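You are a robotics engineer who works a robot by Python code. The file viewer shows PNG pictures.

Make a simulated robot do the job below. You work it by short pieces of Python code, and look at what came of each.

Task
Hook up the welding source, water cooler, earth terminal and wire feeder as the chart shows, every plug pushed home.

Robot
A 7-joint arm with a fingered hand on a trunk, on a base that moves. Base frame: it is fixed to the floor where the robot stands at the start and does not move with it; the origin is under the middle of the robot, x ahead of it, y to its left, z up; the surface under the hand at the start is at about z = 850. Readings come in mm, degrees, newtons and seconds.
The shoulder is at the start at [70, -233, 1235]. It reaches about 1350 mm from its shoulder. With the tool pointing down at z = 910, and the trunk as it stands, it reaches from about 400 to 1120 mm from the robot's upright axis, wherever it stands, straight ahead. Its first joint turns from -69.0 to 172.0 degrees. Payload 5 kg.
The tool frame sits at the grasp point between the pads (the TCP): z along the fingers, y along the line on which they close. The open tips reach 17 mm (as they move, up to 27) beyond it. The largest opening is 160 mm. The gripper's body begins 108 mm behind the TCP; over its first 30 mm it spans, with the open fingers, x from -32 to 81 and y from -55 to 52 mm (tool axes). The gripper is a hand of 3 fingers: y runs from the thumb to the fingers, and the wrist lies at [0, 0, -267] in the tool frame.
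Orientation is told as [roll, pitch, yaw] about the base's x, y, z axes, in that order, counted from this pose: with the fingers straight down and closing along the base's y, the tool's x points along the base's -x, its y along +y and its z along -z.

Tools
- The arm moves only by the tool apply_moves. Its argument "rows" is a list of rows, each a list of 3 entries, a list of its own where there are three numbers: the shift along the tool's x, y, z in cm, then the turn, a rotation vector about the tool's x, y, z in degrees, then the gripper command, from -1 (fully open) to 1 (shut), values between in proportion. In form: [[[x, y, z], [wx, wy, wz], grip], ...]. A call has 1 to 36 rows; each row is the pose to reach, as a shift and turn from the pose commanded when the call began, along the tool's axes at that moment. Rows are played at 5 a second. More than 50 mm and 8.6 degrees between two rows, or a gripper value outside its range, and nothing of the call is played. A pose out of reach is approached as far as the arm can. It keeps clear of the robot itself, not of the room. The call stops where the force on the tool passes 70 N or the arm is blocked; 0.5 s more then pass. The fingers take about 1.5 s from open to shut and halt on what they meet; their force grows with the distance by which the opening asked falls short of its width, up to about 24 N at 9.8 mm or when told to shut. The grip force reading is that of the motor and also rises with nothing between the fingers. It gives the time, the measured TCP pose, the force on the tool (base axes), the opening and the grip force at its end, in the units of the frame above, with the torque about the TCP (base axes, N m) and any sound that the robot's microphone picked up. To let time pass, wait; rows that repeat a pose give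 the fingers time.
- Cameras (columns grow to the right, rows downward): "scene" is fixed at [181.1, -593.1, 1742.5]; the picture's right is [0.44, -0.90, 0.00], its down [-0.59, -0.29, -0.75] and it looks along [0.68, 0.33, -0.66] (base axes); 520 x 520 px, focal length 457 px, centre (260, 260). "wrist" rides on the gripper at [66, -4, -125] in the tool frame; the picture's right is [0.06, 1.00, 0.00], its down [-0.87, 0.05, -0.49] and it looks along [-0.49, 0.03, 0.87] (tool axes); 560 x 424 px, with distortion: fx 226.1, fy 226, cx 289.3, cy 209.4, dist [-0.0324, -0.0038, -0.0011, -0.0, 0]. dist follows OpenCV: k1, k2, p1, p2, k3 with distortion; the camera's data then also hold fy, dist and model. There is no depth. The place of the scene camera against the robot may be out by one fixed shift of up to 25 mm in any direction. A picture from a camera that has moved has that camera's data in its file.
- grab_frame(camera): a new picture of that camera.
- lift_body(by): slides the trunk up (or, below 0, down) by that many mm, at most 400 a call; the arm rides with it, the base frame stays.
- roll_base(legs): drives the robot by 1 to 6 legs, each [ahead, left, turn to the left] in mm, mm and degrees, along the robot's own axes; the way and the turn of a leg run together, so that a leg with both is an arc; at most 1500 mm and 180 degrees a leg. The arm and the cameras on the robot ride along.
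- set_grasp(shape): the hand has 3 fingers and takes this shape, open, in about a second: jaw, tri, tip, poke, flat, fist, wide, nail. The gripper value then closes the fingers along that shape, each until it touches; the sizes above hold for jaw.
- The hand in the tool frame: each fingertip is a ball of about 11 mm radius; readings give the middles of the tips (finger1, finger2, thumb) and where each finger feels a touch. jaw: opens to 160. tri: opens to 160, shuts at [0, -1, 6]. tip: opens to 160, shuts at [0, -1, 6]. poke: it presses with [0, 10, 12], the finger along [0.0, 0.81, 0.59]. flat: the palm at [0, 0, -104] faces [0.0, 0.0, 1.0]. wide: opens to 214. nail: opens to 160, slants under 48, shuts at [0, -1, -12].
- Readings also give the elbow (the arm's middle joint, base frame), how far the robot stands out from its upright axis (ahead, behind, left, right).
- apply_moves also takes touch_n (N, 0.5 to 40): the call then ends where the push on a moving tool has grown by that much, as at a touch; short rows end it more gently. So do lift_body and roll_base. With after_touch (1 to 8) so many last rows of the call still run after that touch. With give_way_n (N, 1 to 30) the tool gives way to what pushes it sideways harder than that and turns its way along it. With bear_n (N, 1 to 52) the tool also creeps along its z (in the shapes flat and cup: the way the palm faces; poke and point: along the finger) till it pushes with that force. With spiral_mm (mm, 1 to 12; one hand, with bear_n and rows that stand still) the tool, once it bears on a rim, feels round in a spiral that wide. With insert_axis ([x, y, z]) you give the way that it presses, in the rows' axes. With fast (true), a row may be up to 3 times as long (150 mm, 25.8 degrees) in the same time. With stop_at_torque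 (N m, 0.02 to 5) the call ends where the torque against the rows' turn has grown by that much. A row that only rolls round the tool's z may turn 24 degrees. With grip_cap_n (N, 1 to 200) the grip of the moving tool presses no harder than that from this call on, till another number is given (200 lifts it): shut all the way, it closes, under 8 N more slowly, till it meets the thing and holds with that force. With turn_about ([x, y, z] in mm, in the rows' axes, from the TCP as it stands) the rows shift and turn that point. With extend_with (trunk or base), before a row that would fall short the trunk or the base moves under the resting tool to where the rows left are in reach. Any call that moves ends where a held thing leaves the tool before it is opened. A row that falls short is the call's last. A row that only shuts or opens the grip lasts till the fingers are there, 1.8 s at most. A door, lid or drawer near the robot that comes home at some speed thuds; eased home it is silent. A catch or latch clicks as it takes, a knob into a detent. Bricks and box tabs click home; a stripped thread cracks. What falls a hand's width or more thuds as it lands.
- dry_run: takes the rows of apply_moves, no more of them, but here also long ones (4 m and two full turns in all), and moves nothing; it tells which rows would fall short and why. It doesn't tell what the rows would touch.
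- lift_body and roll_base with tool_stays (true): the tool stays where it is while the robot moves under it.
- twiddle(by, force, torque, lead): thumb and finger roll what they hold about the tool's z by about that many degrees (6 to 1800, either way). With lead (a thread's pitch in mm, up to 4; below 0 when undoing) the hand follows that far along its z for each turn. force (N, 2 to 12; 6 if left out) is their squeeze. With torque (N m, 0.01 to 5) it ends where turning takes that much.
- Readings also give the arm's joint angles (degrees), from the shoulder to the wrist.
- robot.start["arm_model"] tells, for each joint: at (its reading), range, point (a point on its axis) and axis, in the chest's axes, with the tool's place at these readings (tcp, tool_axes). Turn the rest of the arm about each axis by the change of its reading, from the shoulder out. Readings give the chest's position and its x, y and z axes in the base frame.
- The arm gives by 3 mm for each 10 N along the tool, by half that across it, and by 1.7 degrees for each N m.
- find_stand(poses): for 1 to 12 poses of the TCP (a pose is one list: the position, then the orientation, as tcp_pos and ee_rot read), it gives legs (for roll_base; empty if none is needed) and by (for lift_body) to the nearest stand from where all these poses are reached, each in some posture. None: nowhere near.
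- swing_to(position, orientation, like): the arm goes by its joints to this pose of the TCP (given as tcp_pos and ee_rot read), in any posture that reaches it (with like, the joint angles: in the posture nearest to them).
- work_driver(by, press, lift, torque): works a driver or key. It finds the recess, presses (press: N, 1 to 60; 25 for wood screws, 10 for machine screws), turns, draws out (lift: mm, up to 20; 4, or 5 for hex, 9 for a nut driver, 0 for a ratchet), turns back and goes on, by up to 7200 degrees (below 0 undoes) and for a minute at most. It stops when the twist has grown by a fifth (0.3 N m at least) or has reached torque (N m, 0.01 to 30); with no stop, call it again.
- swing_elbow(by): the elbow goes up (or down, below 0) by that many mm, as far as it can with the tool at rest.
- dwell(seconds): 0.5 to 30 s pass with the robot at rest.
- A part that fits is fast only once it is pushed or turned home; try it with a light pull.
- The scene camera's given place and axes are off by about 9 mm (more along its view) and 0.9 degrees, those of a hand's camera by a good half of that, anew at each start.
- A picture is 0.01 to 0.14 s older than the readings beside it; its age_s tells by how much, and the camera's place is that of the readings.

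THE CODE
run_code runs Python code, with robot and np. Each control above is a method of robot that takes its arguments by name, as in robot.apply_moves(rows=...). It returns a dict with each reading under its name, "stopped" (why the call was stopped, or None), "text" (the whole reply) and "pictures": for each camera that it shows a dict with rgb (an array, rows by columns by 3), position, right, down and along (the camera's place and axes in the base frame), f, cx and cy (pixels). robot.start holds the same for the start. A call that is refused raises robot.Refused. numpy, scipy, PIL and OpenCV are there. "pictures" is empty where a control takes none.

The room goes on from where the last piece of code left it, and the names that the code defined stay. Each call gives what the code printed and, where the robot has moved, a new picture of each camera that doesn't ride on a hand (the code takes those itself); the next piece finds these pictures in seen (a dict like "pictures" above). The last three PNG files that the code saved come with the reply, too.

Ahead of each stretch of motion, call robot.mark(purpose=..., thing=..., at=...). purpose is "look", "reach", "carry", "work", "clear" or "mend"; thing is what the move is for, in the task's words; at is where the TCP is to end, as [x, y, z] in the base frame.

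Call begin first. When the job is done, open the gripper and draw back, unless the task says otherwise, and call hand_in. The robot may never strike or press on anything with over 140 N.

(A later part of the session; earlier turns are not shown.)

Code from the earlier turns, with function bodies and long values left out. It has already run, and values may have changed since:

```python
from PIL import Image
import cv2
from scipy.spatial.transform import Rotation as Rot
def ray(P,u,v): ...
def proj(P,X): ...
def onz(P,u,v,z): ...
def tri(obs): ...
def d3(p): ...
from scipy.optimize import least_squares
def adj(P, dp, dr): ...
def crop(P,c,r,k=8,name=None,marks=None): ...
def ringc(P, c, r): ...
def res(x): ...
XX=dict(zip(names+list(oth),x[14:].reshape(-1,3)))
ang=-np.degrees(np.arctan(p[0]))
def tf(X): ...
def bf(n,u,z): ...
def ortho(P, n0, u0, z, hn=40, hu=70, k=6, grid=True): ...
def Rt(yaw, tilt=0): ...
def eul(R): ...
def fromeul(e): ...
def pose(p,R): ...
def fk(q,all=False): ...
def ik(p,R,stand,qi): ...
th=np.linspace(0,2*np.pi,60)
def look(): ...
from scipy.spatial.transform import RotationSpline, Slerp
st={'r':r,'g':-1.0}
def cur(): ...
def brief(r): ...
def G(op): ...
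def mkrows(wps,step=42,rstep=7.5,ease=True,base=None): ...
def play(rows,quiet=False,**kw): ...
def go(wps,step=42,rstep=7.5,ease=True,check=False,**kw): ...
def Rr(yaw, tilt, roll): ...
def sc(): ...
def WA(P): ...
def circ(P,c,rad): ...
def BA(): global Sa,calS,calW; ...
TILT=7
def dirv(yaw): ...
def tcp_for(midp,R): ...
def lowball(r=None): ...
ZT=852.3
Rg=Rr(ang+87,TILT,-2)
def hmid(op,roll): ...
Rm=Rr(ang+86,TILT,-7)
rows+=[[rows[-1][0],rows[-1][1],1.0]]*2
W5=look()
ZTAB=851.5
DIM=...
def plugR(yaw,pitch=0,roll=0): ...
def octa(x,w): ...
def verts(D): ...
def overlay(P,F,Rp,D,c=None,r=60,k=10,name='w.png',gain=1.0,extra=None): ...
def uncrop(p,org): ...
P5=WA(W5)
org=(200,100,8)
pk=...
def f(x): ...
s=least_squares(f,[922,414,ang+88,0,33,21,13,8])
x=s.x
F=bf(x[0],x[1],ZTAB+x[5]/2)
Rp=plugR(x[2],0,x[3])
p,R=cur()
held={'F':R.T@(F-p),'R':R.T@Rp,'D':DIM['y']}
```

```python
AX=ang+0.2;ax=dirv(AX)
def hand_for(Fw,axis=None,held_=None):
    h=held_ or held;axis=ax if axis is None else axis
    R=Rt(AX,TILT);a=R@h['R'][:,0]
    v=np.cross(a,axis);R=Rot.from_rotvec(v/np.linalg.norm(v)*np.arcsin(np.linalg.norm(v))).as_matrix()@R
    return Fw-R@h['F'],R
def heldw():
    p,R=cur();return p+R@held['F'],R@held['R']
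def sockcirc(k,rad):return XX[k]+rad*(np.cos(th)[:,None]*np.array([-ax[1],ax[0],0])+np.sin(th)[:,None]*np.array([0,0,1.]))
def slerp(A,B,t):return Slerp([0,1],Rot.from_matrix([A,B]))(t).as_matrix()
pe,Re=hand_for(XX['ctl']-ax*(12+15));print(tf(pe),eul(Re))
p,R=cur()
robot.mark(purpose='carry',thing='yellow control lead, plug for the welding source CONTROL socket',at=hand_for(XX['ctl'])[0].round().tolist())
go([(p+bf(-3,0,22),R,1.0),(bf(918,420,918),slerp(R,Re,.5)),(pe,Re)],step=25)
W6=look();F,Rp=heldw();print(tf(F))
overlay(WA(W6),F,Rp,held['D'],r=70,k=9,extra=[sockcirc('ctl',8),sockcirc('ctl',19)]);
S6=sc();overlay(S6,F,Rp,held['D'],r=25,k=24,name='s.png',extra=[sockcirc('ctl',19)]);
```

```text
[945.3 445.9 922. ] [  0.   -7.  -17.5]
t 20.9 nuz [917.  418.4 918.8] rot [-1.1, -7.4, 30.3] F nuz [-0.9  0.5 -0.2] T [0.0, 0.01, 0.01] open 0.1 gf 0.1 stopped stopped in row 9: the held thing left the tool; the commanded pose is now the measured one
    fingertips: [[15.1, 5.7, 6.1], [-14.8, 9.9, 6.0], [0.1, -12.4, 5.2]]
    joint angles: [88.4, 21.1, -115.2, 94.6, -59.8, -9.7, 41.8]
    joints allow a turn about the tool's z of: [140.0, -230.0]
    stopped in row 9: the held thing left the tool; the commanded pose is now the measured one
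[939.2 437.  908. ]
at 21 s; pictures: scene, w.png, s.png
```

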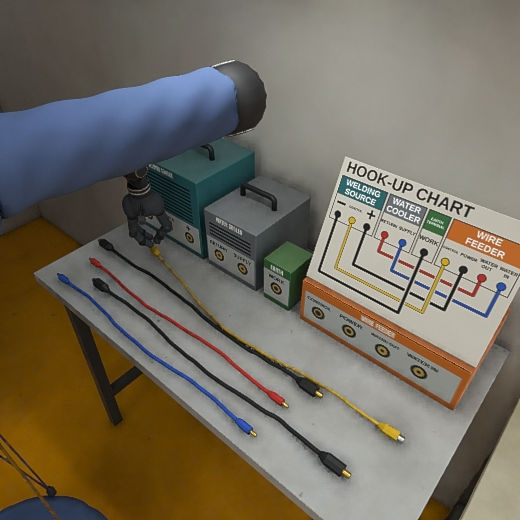

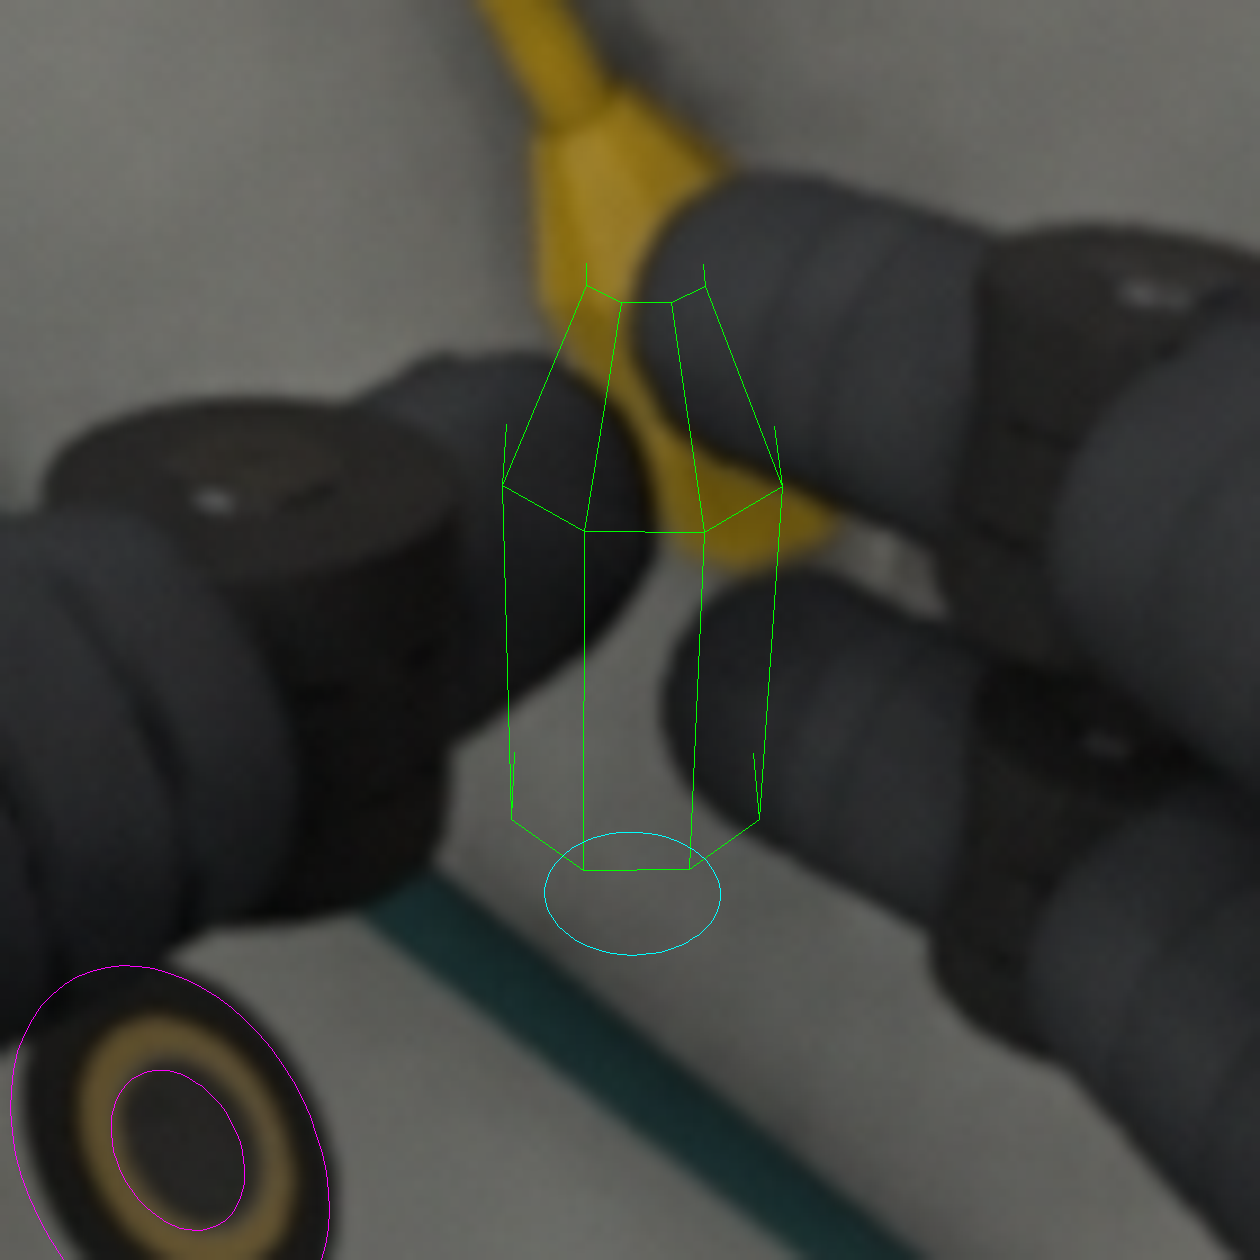

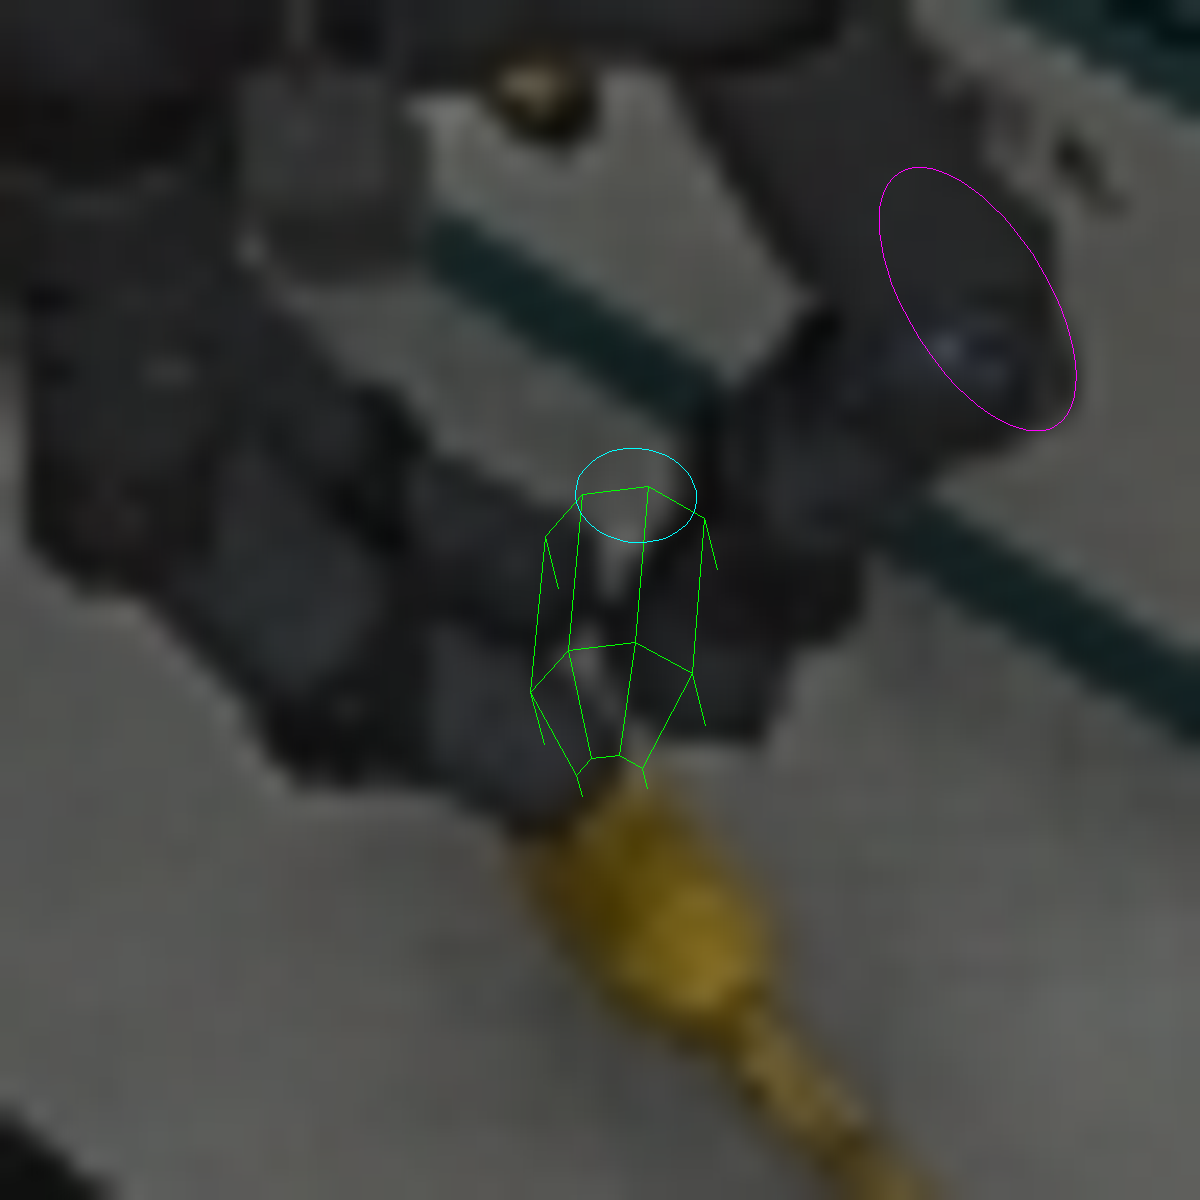

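```python
W6=look();S6=sc()
Image.fromarray(np.vstack([ortho(WA(W6),905,415,861.5,50,70),ortho(S6,905,415,861.5,50,70)])).save('c.png')
Image.fromarray(ortho(S6,830,50,856,220,620,1)).save('s.png')
p,R=cur();print([tf(p+R@np.array(t)) for t in ([0,-104,5],[11,-92,5],[-11,-92,5],[-13,-83,-55],[-26,101,6])])
```

```text
[array([991.4, 345.6, 915.8]), array([975.2, 346.3, 914.2]), array([990.5, 361.8, 917. ]), array([979.3, 364.9, 976.6]), array([864.1, 508.4, 914.3])]
at 21 s; pictures: c.png, s.png
```

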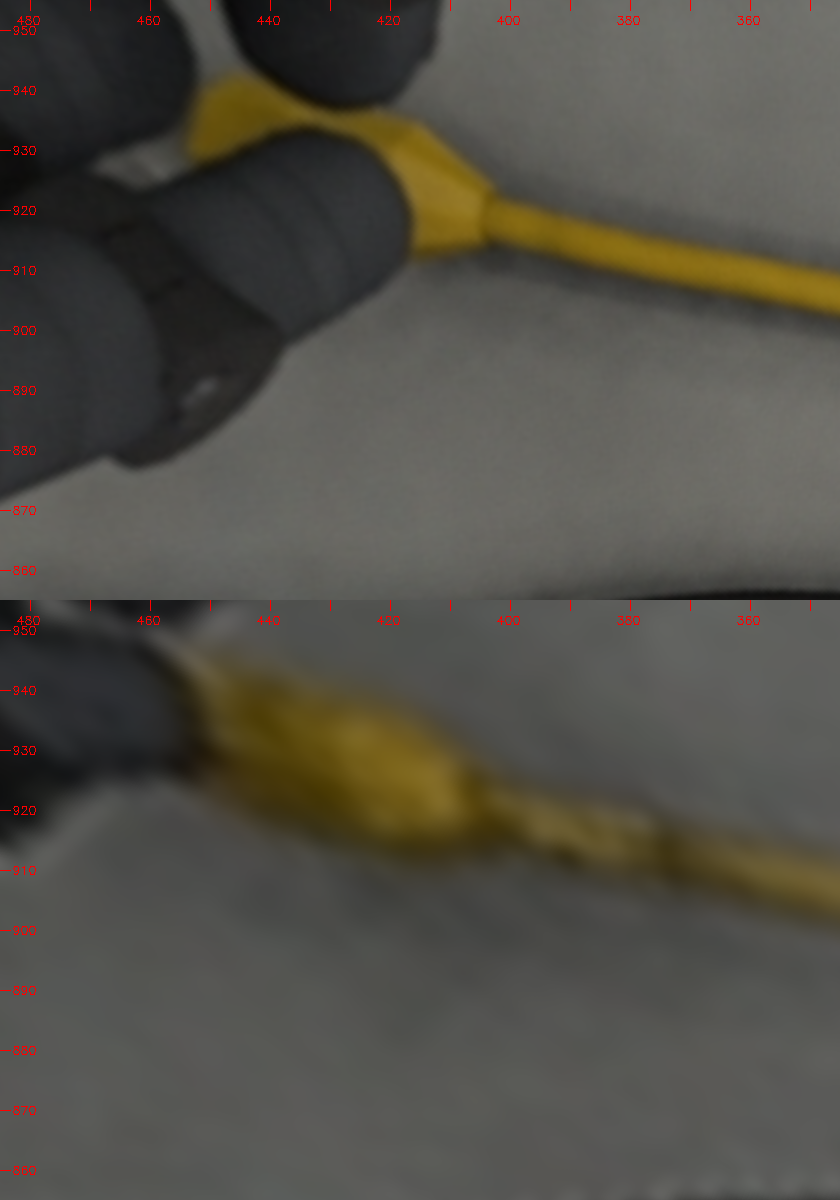

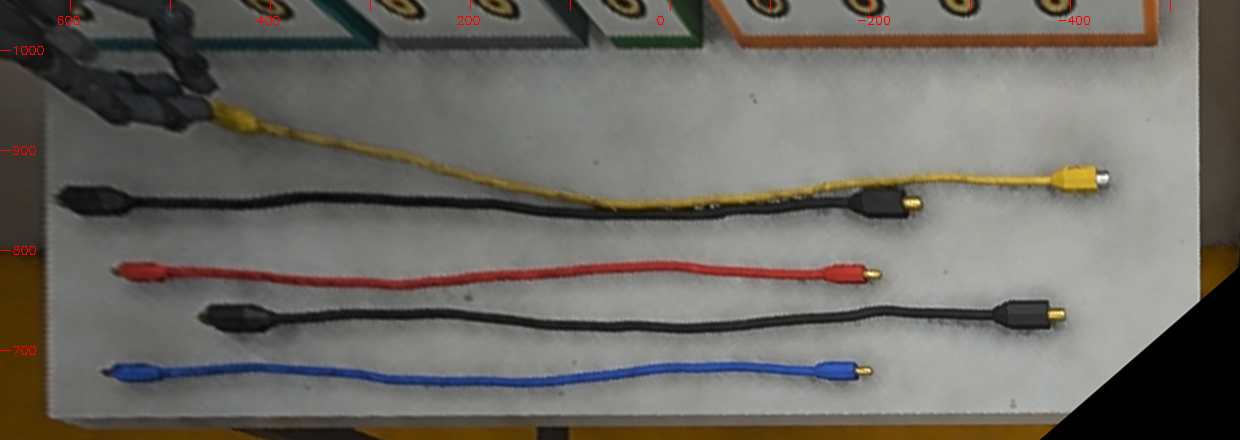

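```python
robot.mark(purpose='mend',thing='yellow control lead, left plug',at=bf(918,424,865).round().tolist())
r=robot.set_grasp(shape='nail');st['r']=r;st['g']=-1.0;brief(r)
Rg=Rr(ang+74,4,-2)
rows=mkrows([(bf(903,428,895),Rg,G(40))],step=8,rstep=5)
play(rows);print(lowball())
W7=look();Image.fromarray(W7['rgb']).resize((1680,1272),Image.LANCZOS).save('w.png')
S7=sc();crop(S7,proj(S7,cur()[0]+[0,0,40]),45,14,'s.png');
```

```text
t 21.8 nuz [917.  418.9 918.6] rot [-1.1, -7.4, 30.3] F nuz [-0.3 -0.2  0.3] T [-0.02, -0.02, 0.05] open 159.5 gf 0.2 stopped None
    fingertips: [[14.5, 87.2, 7.1], [-15.0, 86.0, 8.2], [-0.2, -85.8, 7.2]]
    joint angles: [88.4, 21.0, -115.2, 94.6, -59.8, -9.6, 41.8]
t 23.9 nuz [901.9 428.  895.8] rot [-2.1, -4.1, 59.1] F nuz [-0.2  0.   0.9] T [0.01, -0.01, -0.01] open 55.4 gf 0.0 stopped None
    fingertips: [[15.2, 33.6, -10.8], [-14.7, 32.1, -10.7], [0.4, -43.8, 1.3]]
    joint angles: [89.7, 17.8, -120.0, 92.6, -56.5, -5.0, 14.8]
    joints allow a turn about the tool's z of: [170.0, -200.0]
[[864.9 422.1 904.3]
 [874.5 450.4 906.3]
 [944.  415.7 896.1]]
at 24 s; pictures: scene, w.png, s.png
```

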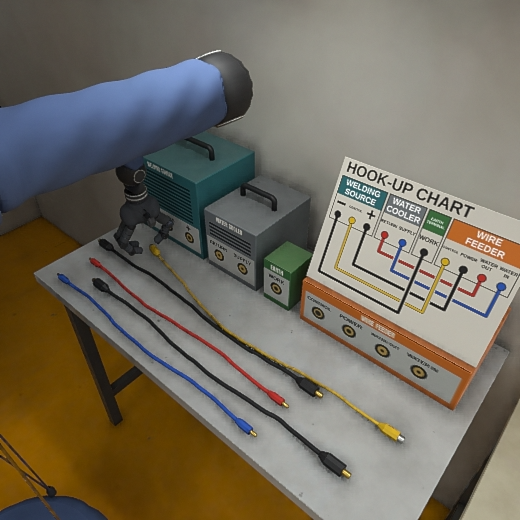

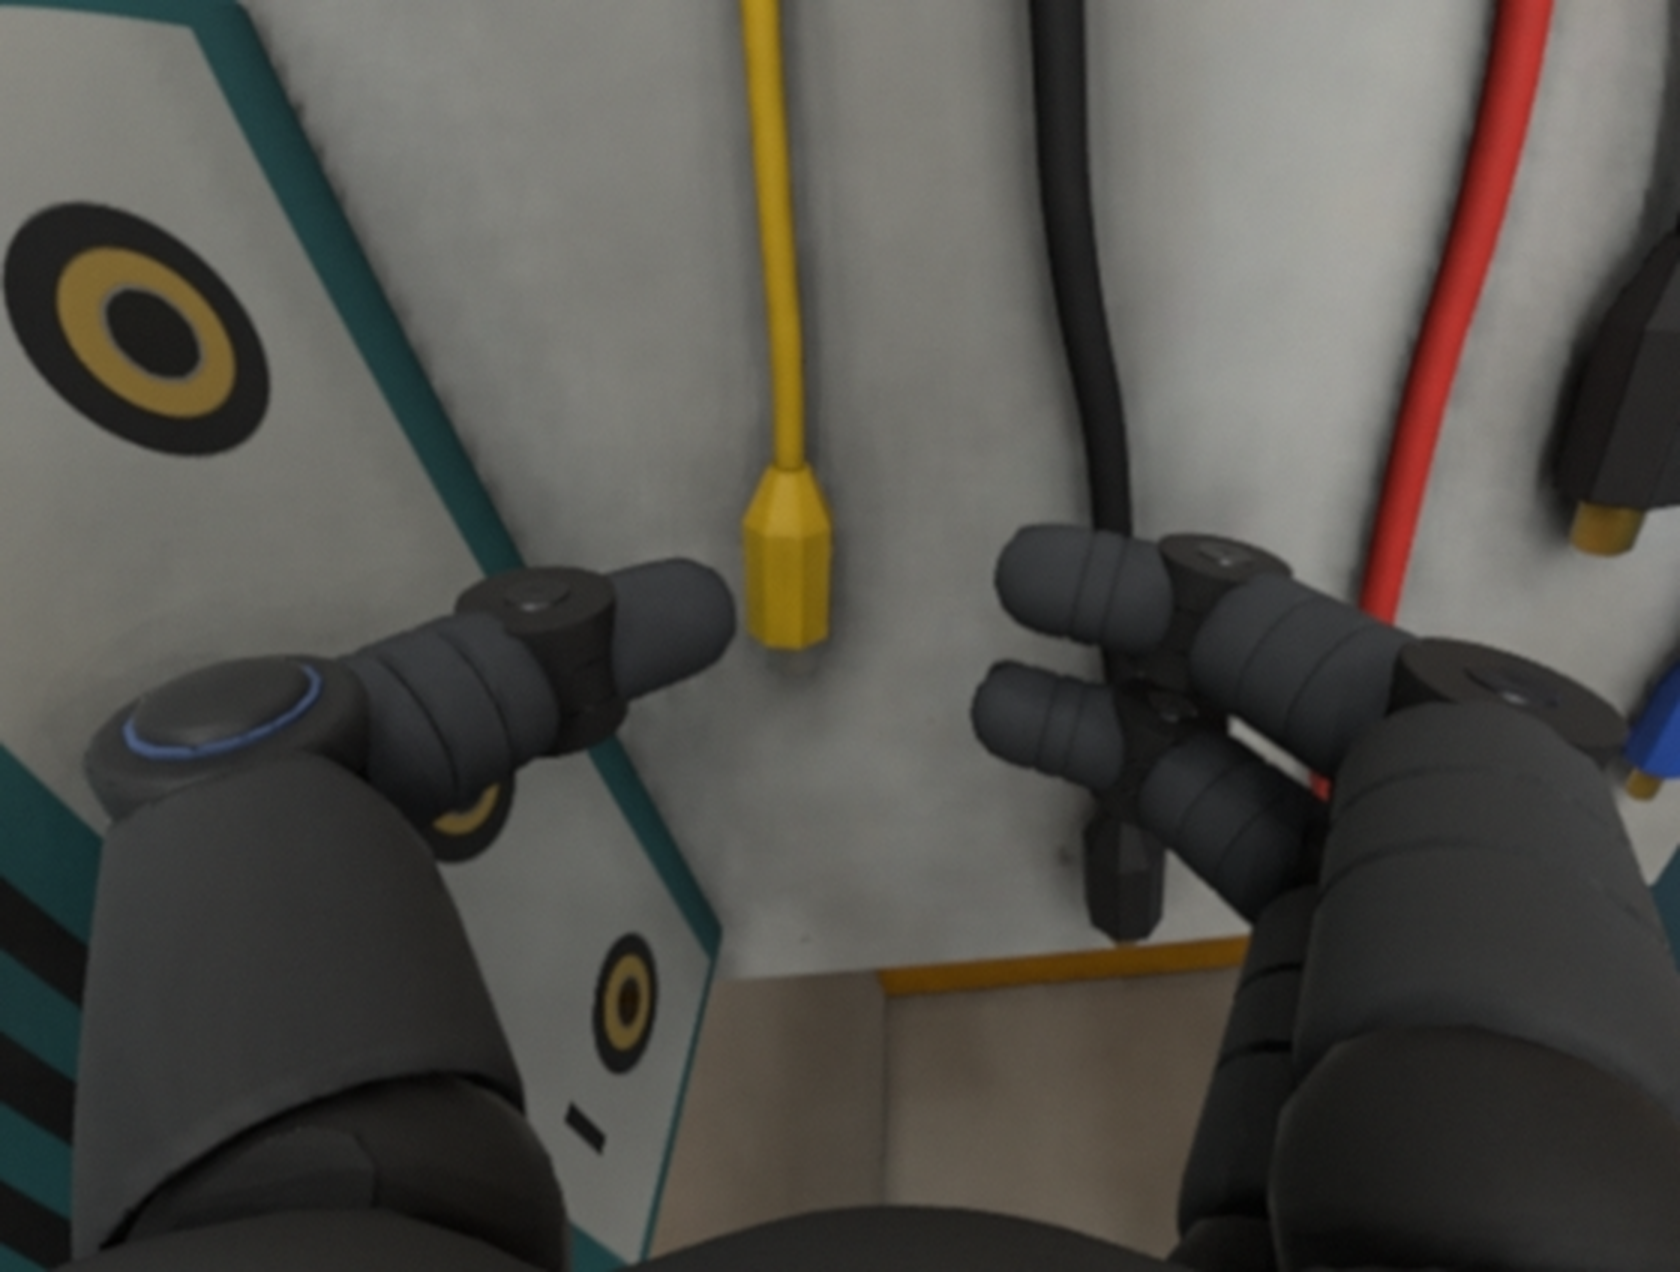

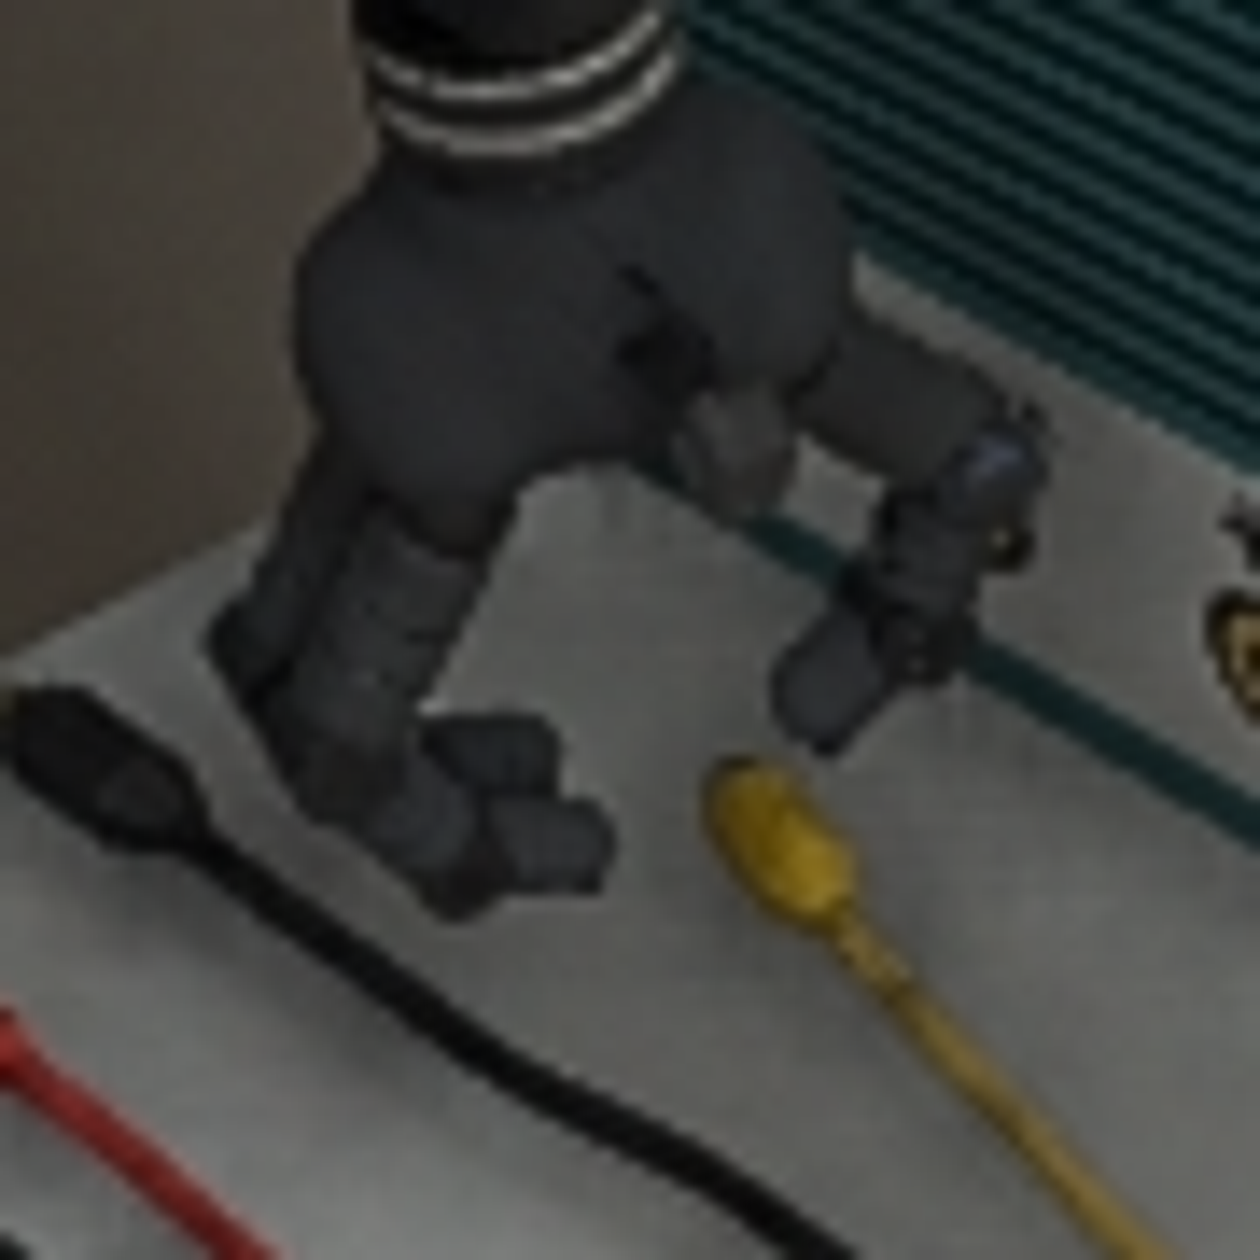

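```python
def tipsnow():
    d=robot.dry_run(rows=[[[0,0,0],[0,0,0],st['g']]]);return d
d=tipsnow();print(d['text']);print(d.keys())
W7=look();P7=WA(W7);p,R=cur()
def attool(P,px,xx):
    p,R=cur();o,d=ray(P,*px);ot=R.T@(o-p);dt=R.T@d;return ot+dt*(xx-ot[0])/dt[0]
print('knuckle disc',attool(P7,d3((222,703)),14),'distal disc',attool(P7,d3((540,595)),12))
def fitplug(P,key,pk,org,x0,free=False):
    def f(x):
        D=dict(DIM[key])
        if free:D.update(L=x[4],w=x[5],Lt=x[6],wt=x[7])
        V=verts(D);F=bf(x[0],x[1],ZTAB+D['w']/2);Rp=plugR(x[2],0,x[3])
        return np.concatenate([proj(P,F+Rp@V[a][i])-uncrop(p,org) for a,i,p in pk]+[[x[3]*.02]])
    D=DIM[key];s=least_squares(f,list(x0)+[0]+([D['L'],D['w'],D['Lt'],D['wt']] if free else []));x=s.x
    if free:D.update(L=x[4],w=x[5],Lt=x[6],wt=x[7])
    print('face n,u',x[:2],'yaw rel',round(x[2]-ang,1),'roll',round(x[3],1),x[4:],'res',s.fun)
    return bf(x[0],x[1],ZTAB+D['w']/2),plugR(x[2],0,x[3])
overlay(P7,bf(932,450,861.5),plugR(ang+74.5),DIM['y'],r=45,k=14);print(st['org'])
```

```text
every row is in reach
fingertips at the last pose, as now bent (base frame): [[948.0, 180.0, 905.0], [965.0, 205.0, 907.0], [1010.0, 161.0, 906.0]]
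dict_keys(['stopped', 'text', 'every row is in reach', 'fingertips at the last pose, as now bent (base frame)', 'pictures'])
knuckle disc [ 14.  -84.5 -57.8] distal disc [ 12.  -60.8 -20.5]
(219, 151, 14)
at 24 s; pictures: scene, w.png
```

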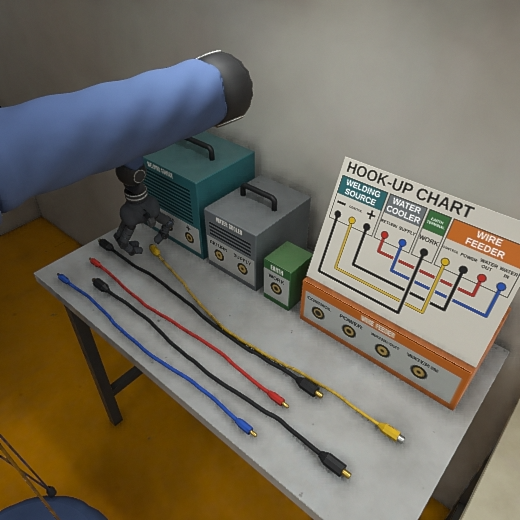

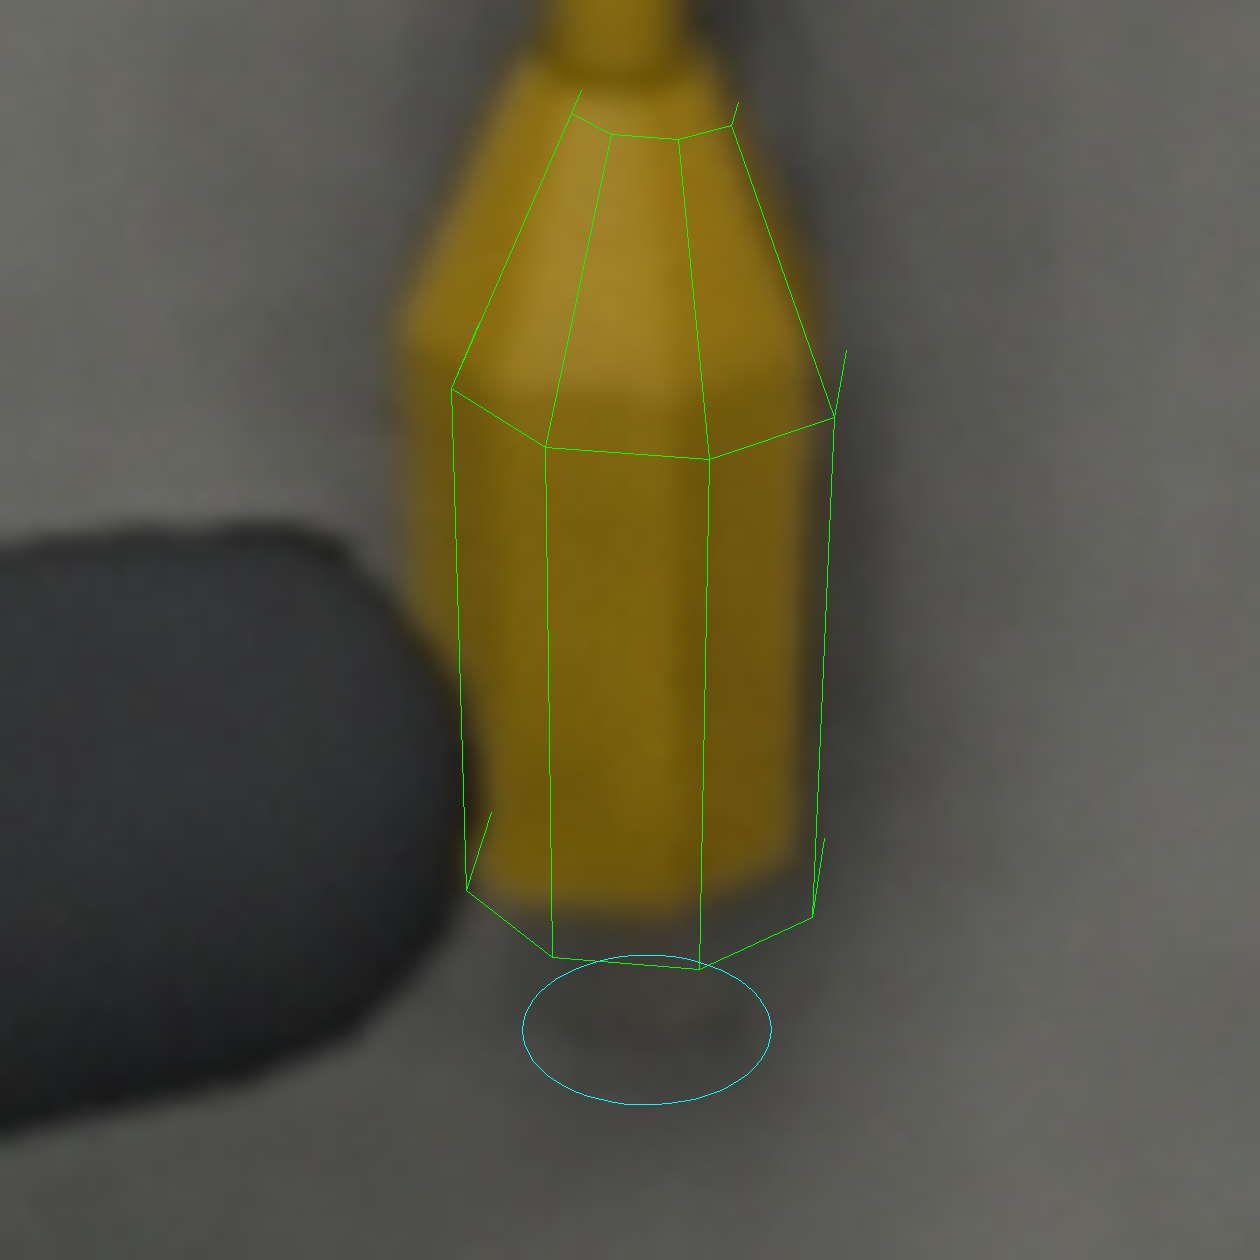

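```python
def tipsnow():
    d=robot.dry_run(rows=[[[0,0,0],[0,0,0],st['g']]]);p,R=cur()
    return (np.array(d['fingertips at the last pose, as now bent (base frame)'])-p)@R
print(tipsnow())
F,Rp=fitplug(P7,'y',[('b',2,(505,392)),('b',1,(675,395)),('f',2,(530,908)),('f',1,(675,915)),('b',3,(400,335)),('f',0,(795,865)),('b',0,(812,350))],(219,151,14),[932,448,ang+74])
a=W7['rgb'].copy();Image.fromarray(a).resize((1680,1272),Image.LANCZOS).save('w.png')
```

```text
[[ 15.8  29.6 -11.4]
 [-14.4  27.8 -11.2]
 [  0.3 -33.3  -9. ]]
face n,u [932.5 446.5] yaw rel 75.7 roll -1.6 [] res [ 0.2 -0.3 -0.1  0.  -0.   0.2  0.3  0.2  0.7 -0.1 -0.3 -0.1 -1.   0.1 -0. ]
at 24 s; pictures: scene, w.png
```

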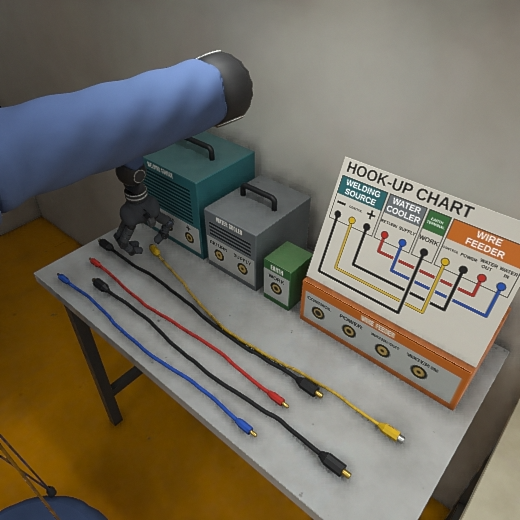

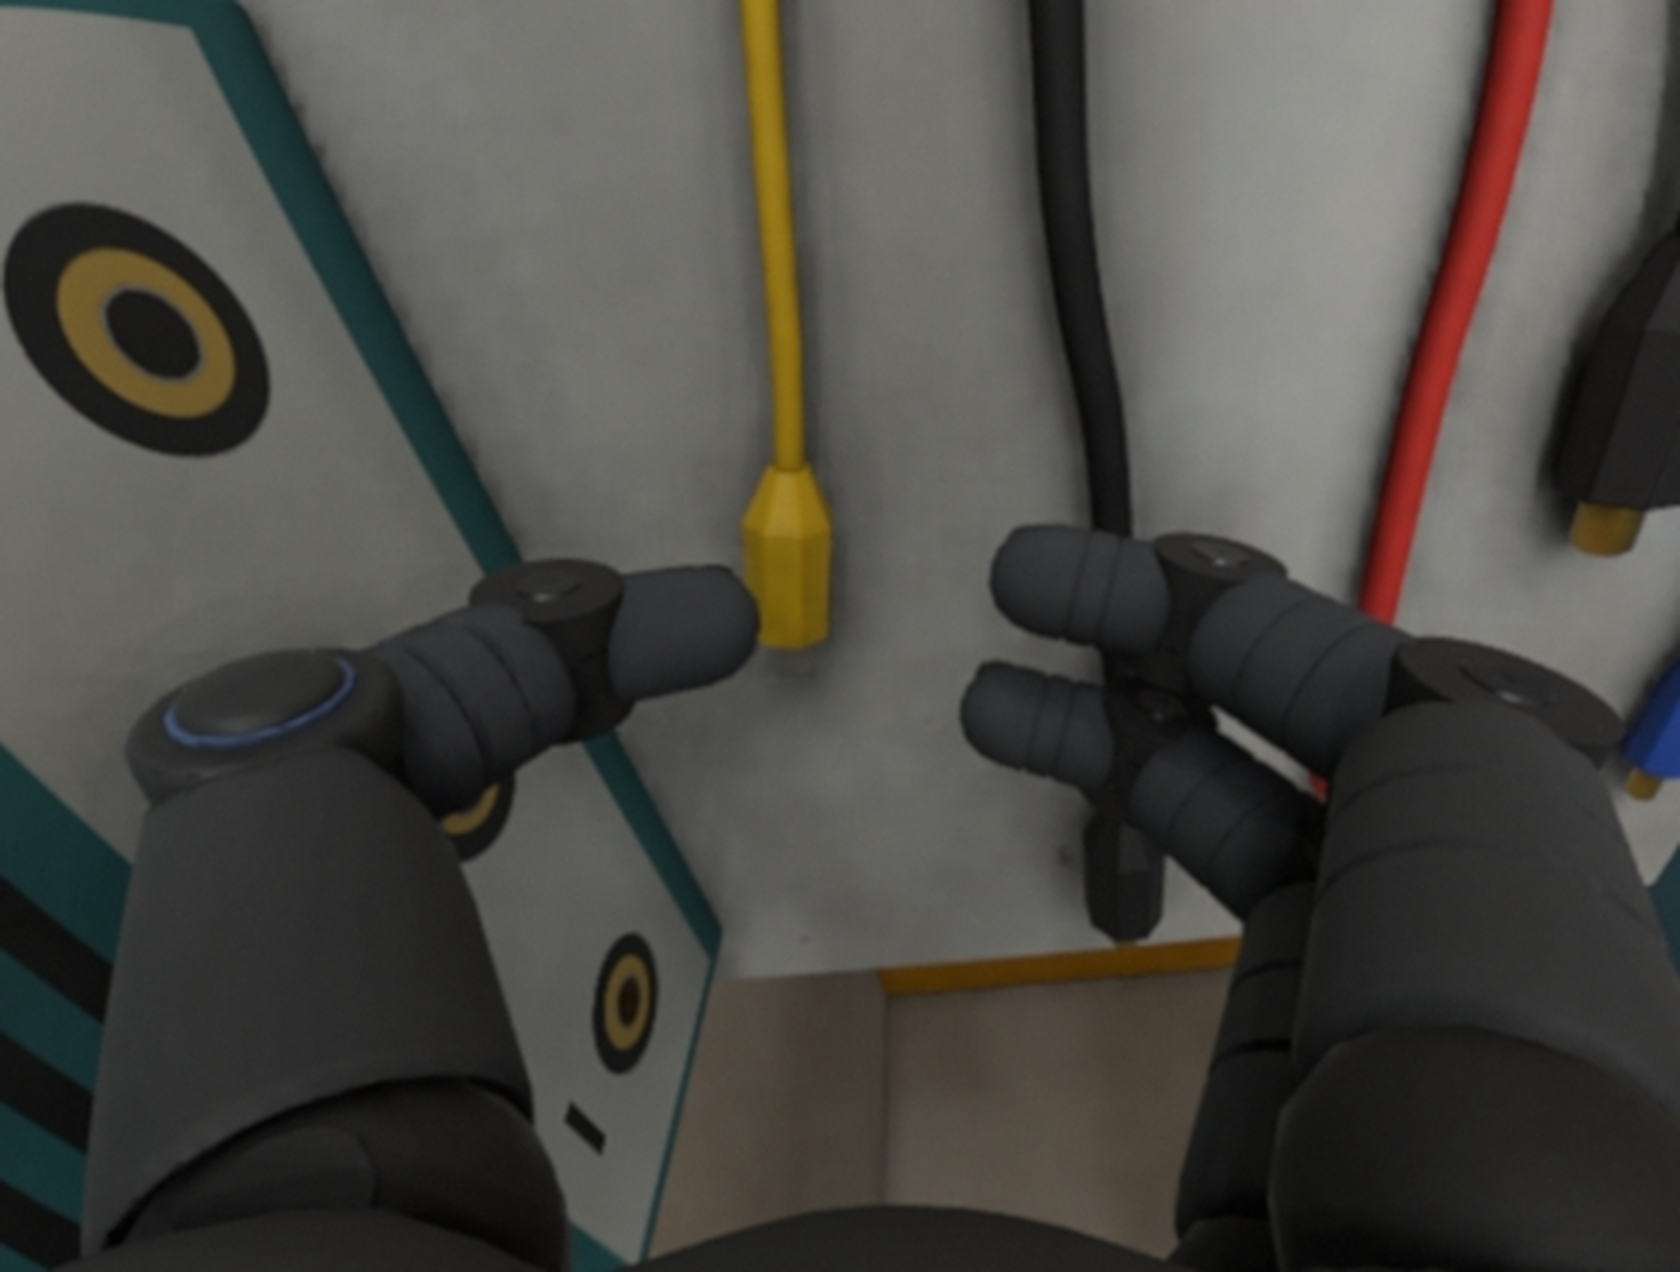

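```python
TILT=5;ZB=-11.3;ZT=851.5
yw=ang+76;d=dirv(yw);lat=dirv(yw+90);m=F-d*27.5;m[2]=ZT
Ra=Rr(yw,TILT,-13);Rb=Rr(yw+2,TILT,-6);Rc=Rr(yw+3,TILT,0)
a=m+lat*8+[0,0,12.5+1.3+24*np.sin(np.radians(13))]
rows=mkrows([(tcp_for(a+lat*5+[0,0,14],Ra),Ra,G(30)),(tcp_for(a,Ra),Ra,G(30))],step=6,rstep=3,ease=False)
play(rows);print(lowball())
b=m+lat*16+[0,0,12.5+1.3+24*np.sin(np.radians(6))];c=m+lat*21+[0,0,14]
go([(tcp_for(b,Rb),Rb),(tcp_for(c,Rc),Rc)],step=5,rstep=3,ease=False);print(lowball())
W8=look();crop(W8,(290,200),90,8,'w.png');
```

```text
t 26.2 nuz [921.1 420.8 859.9] rot [-13.0, -4.6, 62.1] F nuz [-0.2 -0.8  0.1] T [-0.01, -0.02, -0.03] open 29.3 gf 0.0 stopped None
    fingertips: [[15.0, 25.9, -10.3], [-15.0, 25.9, -12.2], [0.4, -27.5, -13.0]]
    joint angles: [88.5, 15.3, -124.3, 93.1, -54.4, -17.4, 15.1]
    joints allow a turn about the tool's z of: [170.0, -200.0]
[[890.8 412.  862.9]
 [897.  441.1 867.1]
 [943.9 413.6 878.7]]
t 27.6 nuz [905.3 427.1 853. ] rot [0.0, -5.1, 63.8] F nuz [-0.  -0.2  0.6] T [0.0, -0.03, -0.01] open 29.3 gf 0.1 stopped None
    fingertips: [[15.0, 25.9, -10.3], [-15.8, 26.1, -11.8], [0.4, -27.5, -13.0]]
    joint angles: [87.1, 17.7, -121.6, 89.0, -52.4, -3.2, 6.8]
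    joints allow a turn about the tool's z of: [180.0, -190.0]
[[876.8 416.5 861.9]
 [882.5 446.5 866.2]
 [932.  420.3 865.9]]
at 28 s; pictures: scene, w.png
```

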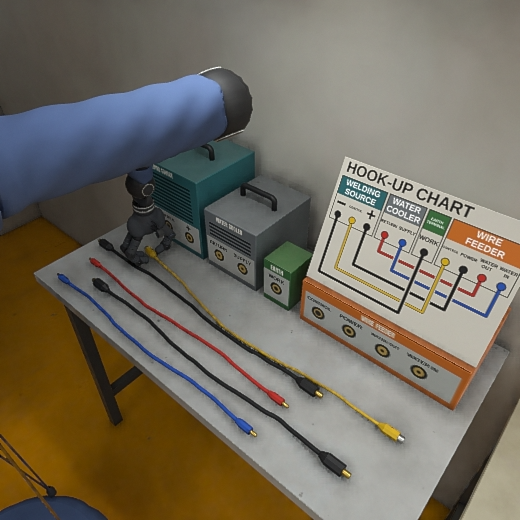

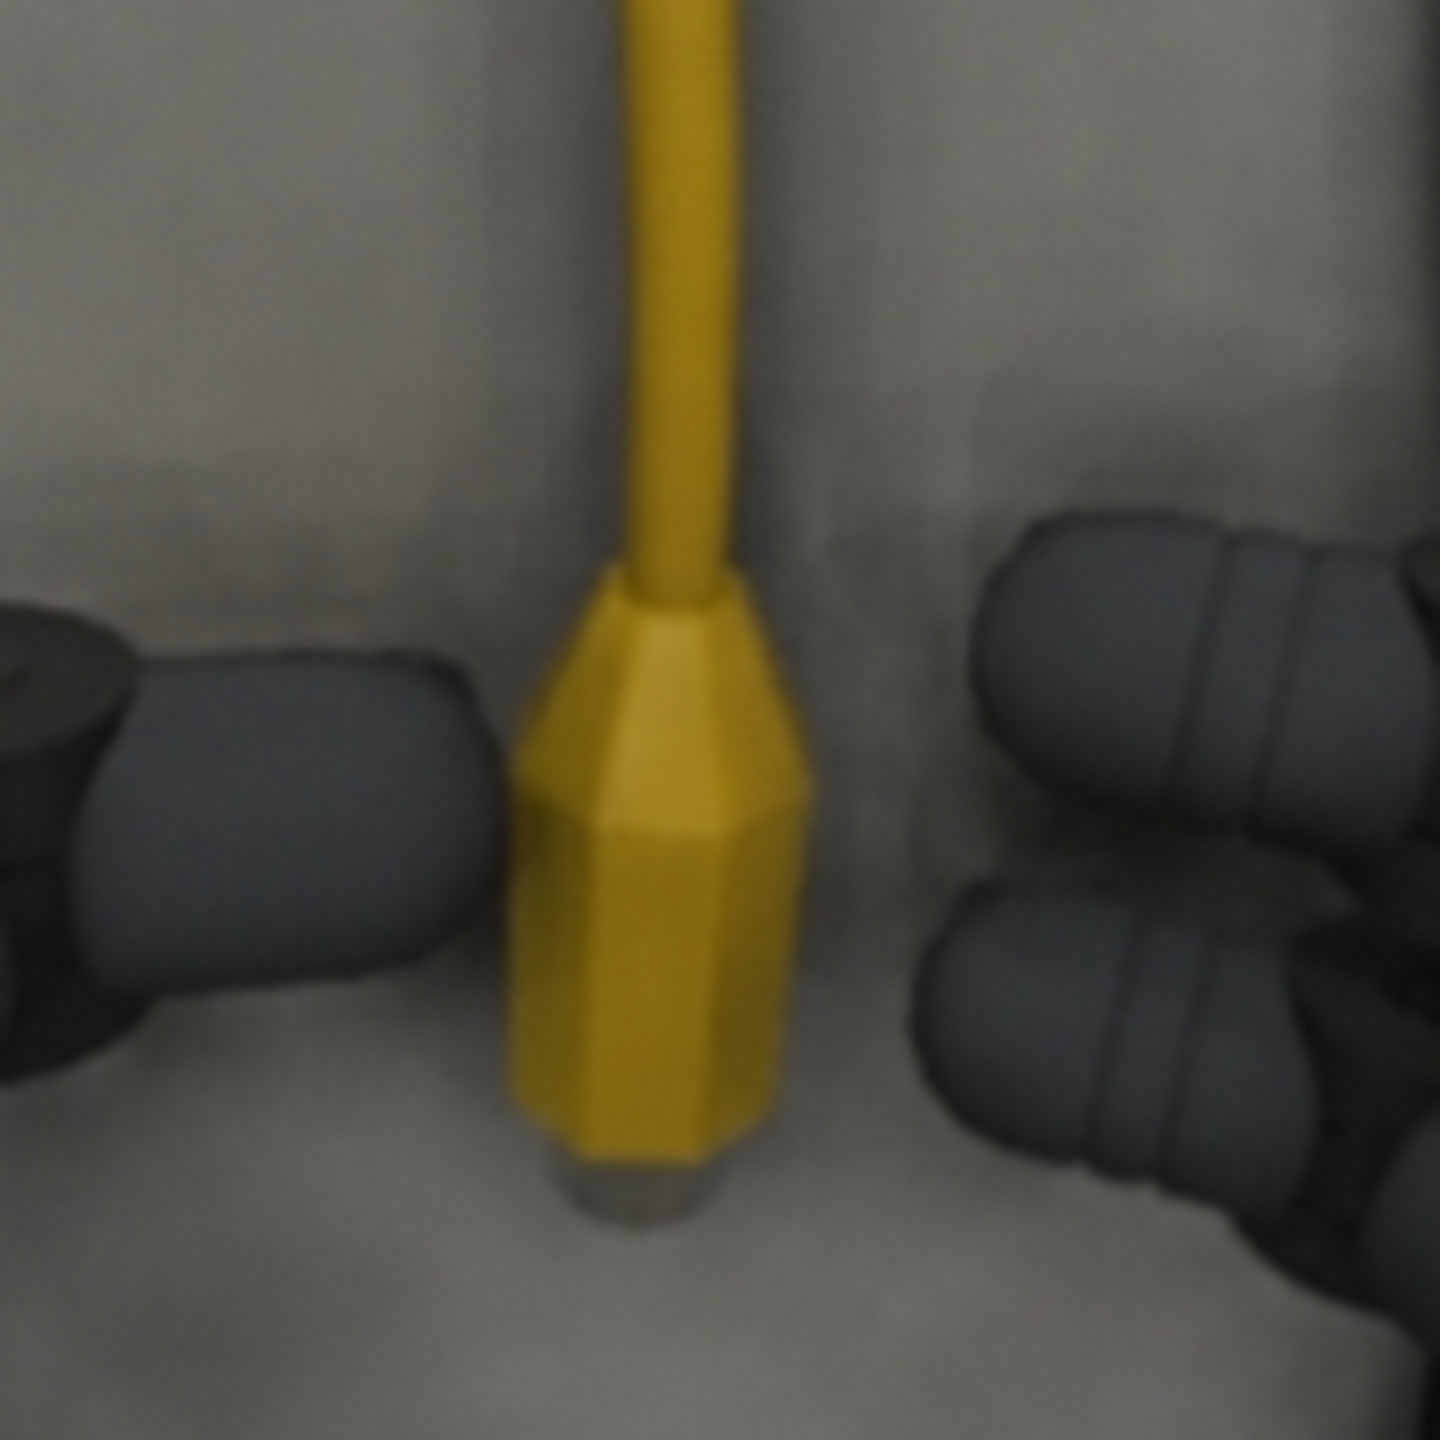

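```python
F,Rp=fitplug(WA(W8),'y',[('b',2,(596,830)),('b',1,(722,835)),('f',2,(580,1160)),('f',1,(700,1163)),('f',3,(512,1105)),('f',0,(775,1115)),('b',0,(812,795)),('b',3,(512,785))],(200,110,8),[912,448,ang+79])
p,R=cur();print('s of mid',(F-(p+R@[0,0,ZB]))@Rp[:,0])
play([[[0,0,0],[0,0,0],st['g']]]*4,bear_n=3);print(lowball())
```

```text
face n,u [917.9 451.4] yaw rel 79.6 roll -0.7 [] res [ 0.4  0.1 -0.3  0.2  1.1  0.1 -0.8  0.2  1.   0.1 -1.2  0.  -1.4 -0.3  1.1 -0.7 -0. ]
s of mid 27.228493653506742
t 28.6 nuz [905.6 425.9 850.6] rot [0.0, -5.1, 63.8] F nuz [ 0.4  0.  -0.2] T [0.01, 0.01, 0.0] open 29.3 gf 0.1 stopped None
    mean force: [0.12, -0.07, 0.14]
    fingertips: [[15.4, 25.3, -11.9], [-15.8, 26.1, -11.8], [0.4, -27.5, -13.0]]
    touch: [[21.0, 19.4, -1.1], -, -]
    joint angles: [86.8, 17.6, -121.6, 88.6, -52.3, -3.2, 6.6]
    joints allow a turn about the tool's z of: [180.0, -190.0]
[[877.6 414.7 861.1]
 [882.8 445.4 863.8]
 [932.3 419.1 863.5]]
at 29 s; pictures: scene
```

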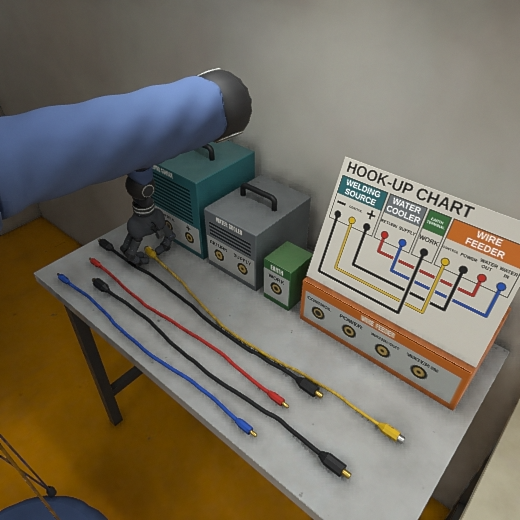

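```python
ZT=ZTAB=850.0
play([[[0,0,0],[0,0,0],st['g']]]*3+[[[0,0,0],[0,0,0],1.0]]*4,bear_n=3);print(lowball())
W9=look();crop(W9,(290,200),90,8,'w.png');
```

```text
t 32.0 nuz [907.4 426.9 848.4] rot [0.1, -5.1, 63.8] F nuz [0.4 1.5 3.6] T [-0.04, 0.07, -0.02] open 14.2 gf 24.1 stopped None
    mean force: [-0.15, 0.27, 2.44]
    fingertips: [[14.3, 12.4, -13.1], [-14.6, 17.5, -12.1], [0.8, -19.8, -13.8]]
    touch: [[12.8, 8.3, -9.8], [-15.5, 9.8, -13.7], [-0.3, -11.3, -14.6]]
    joint angles: [86.6, 17.5, -121.7, 88.3, -52.2, -3.1, 6.4]
    joints allow a turn about the tool's z of: [180.0, -190.0]
[[892.3 414.2 860.2]
 [892.8 443.5 861.8]
 [926.5 421.1 862. ]]
at 32 s; pictures: scene, w.png
```

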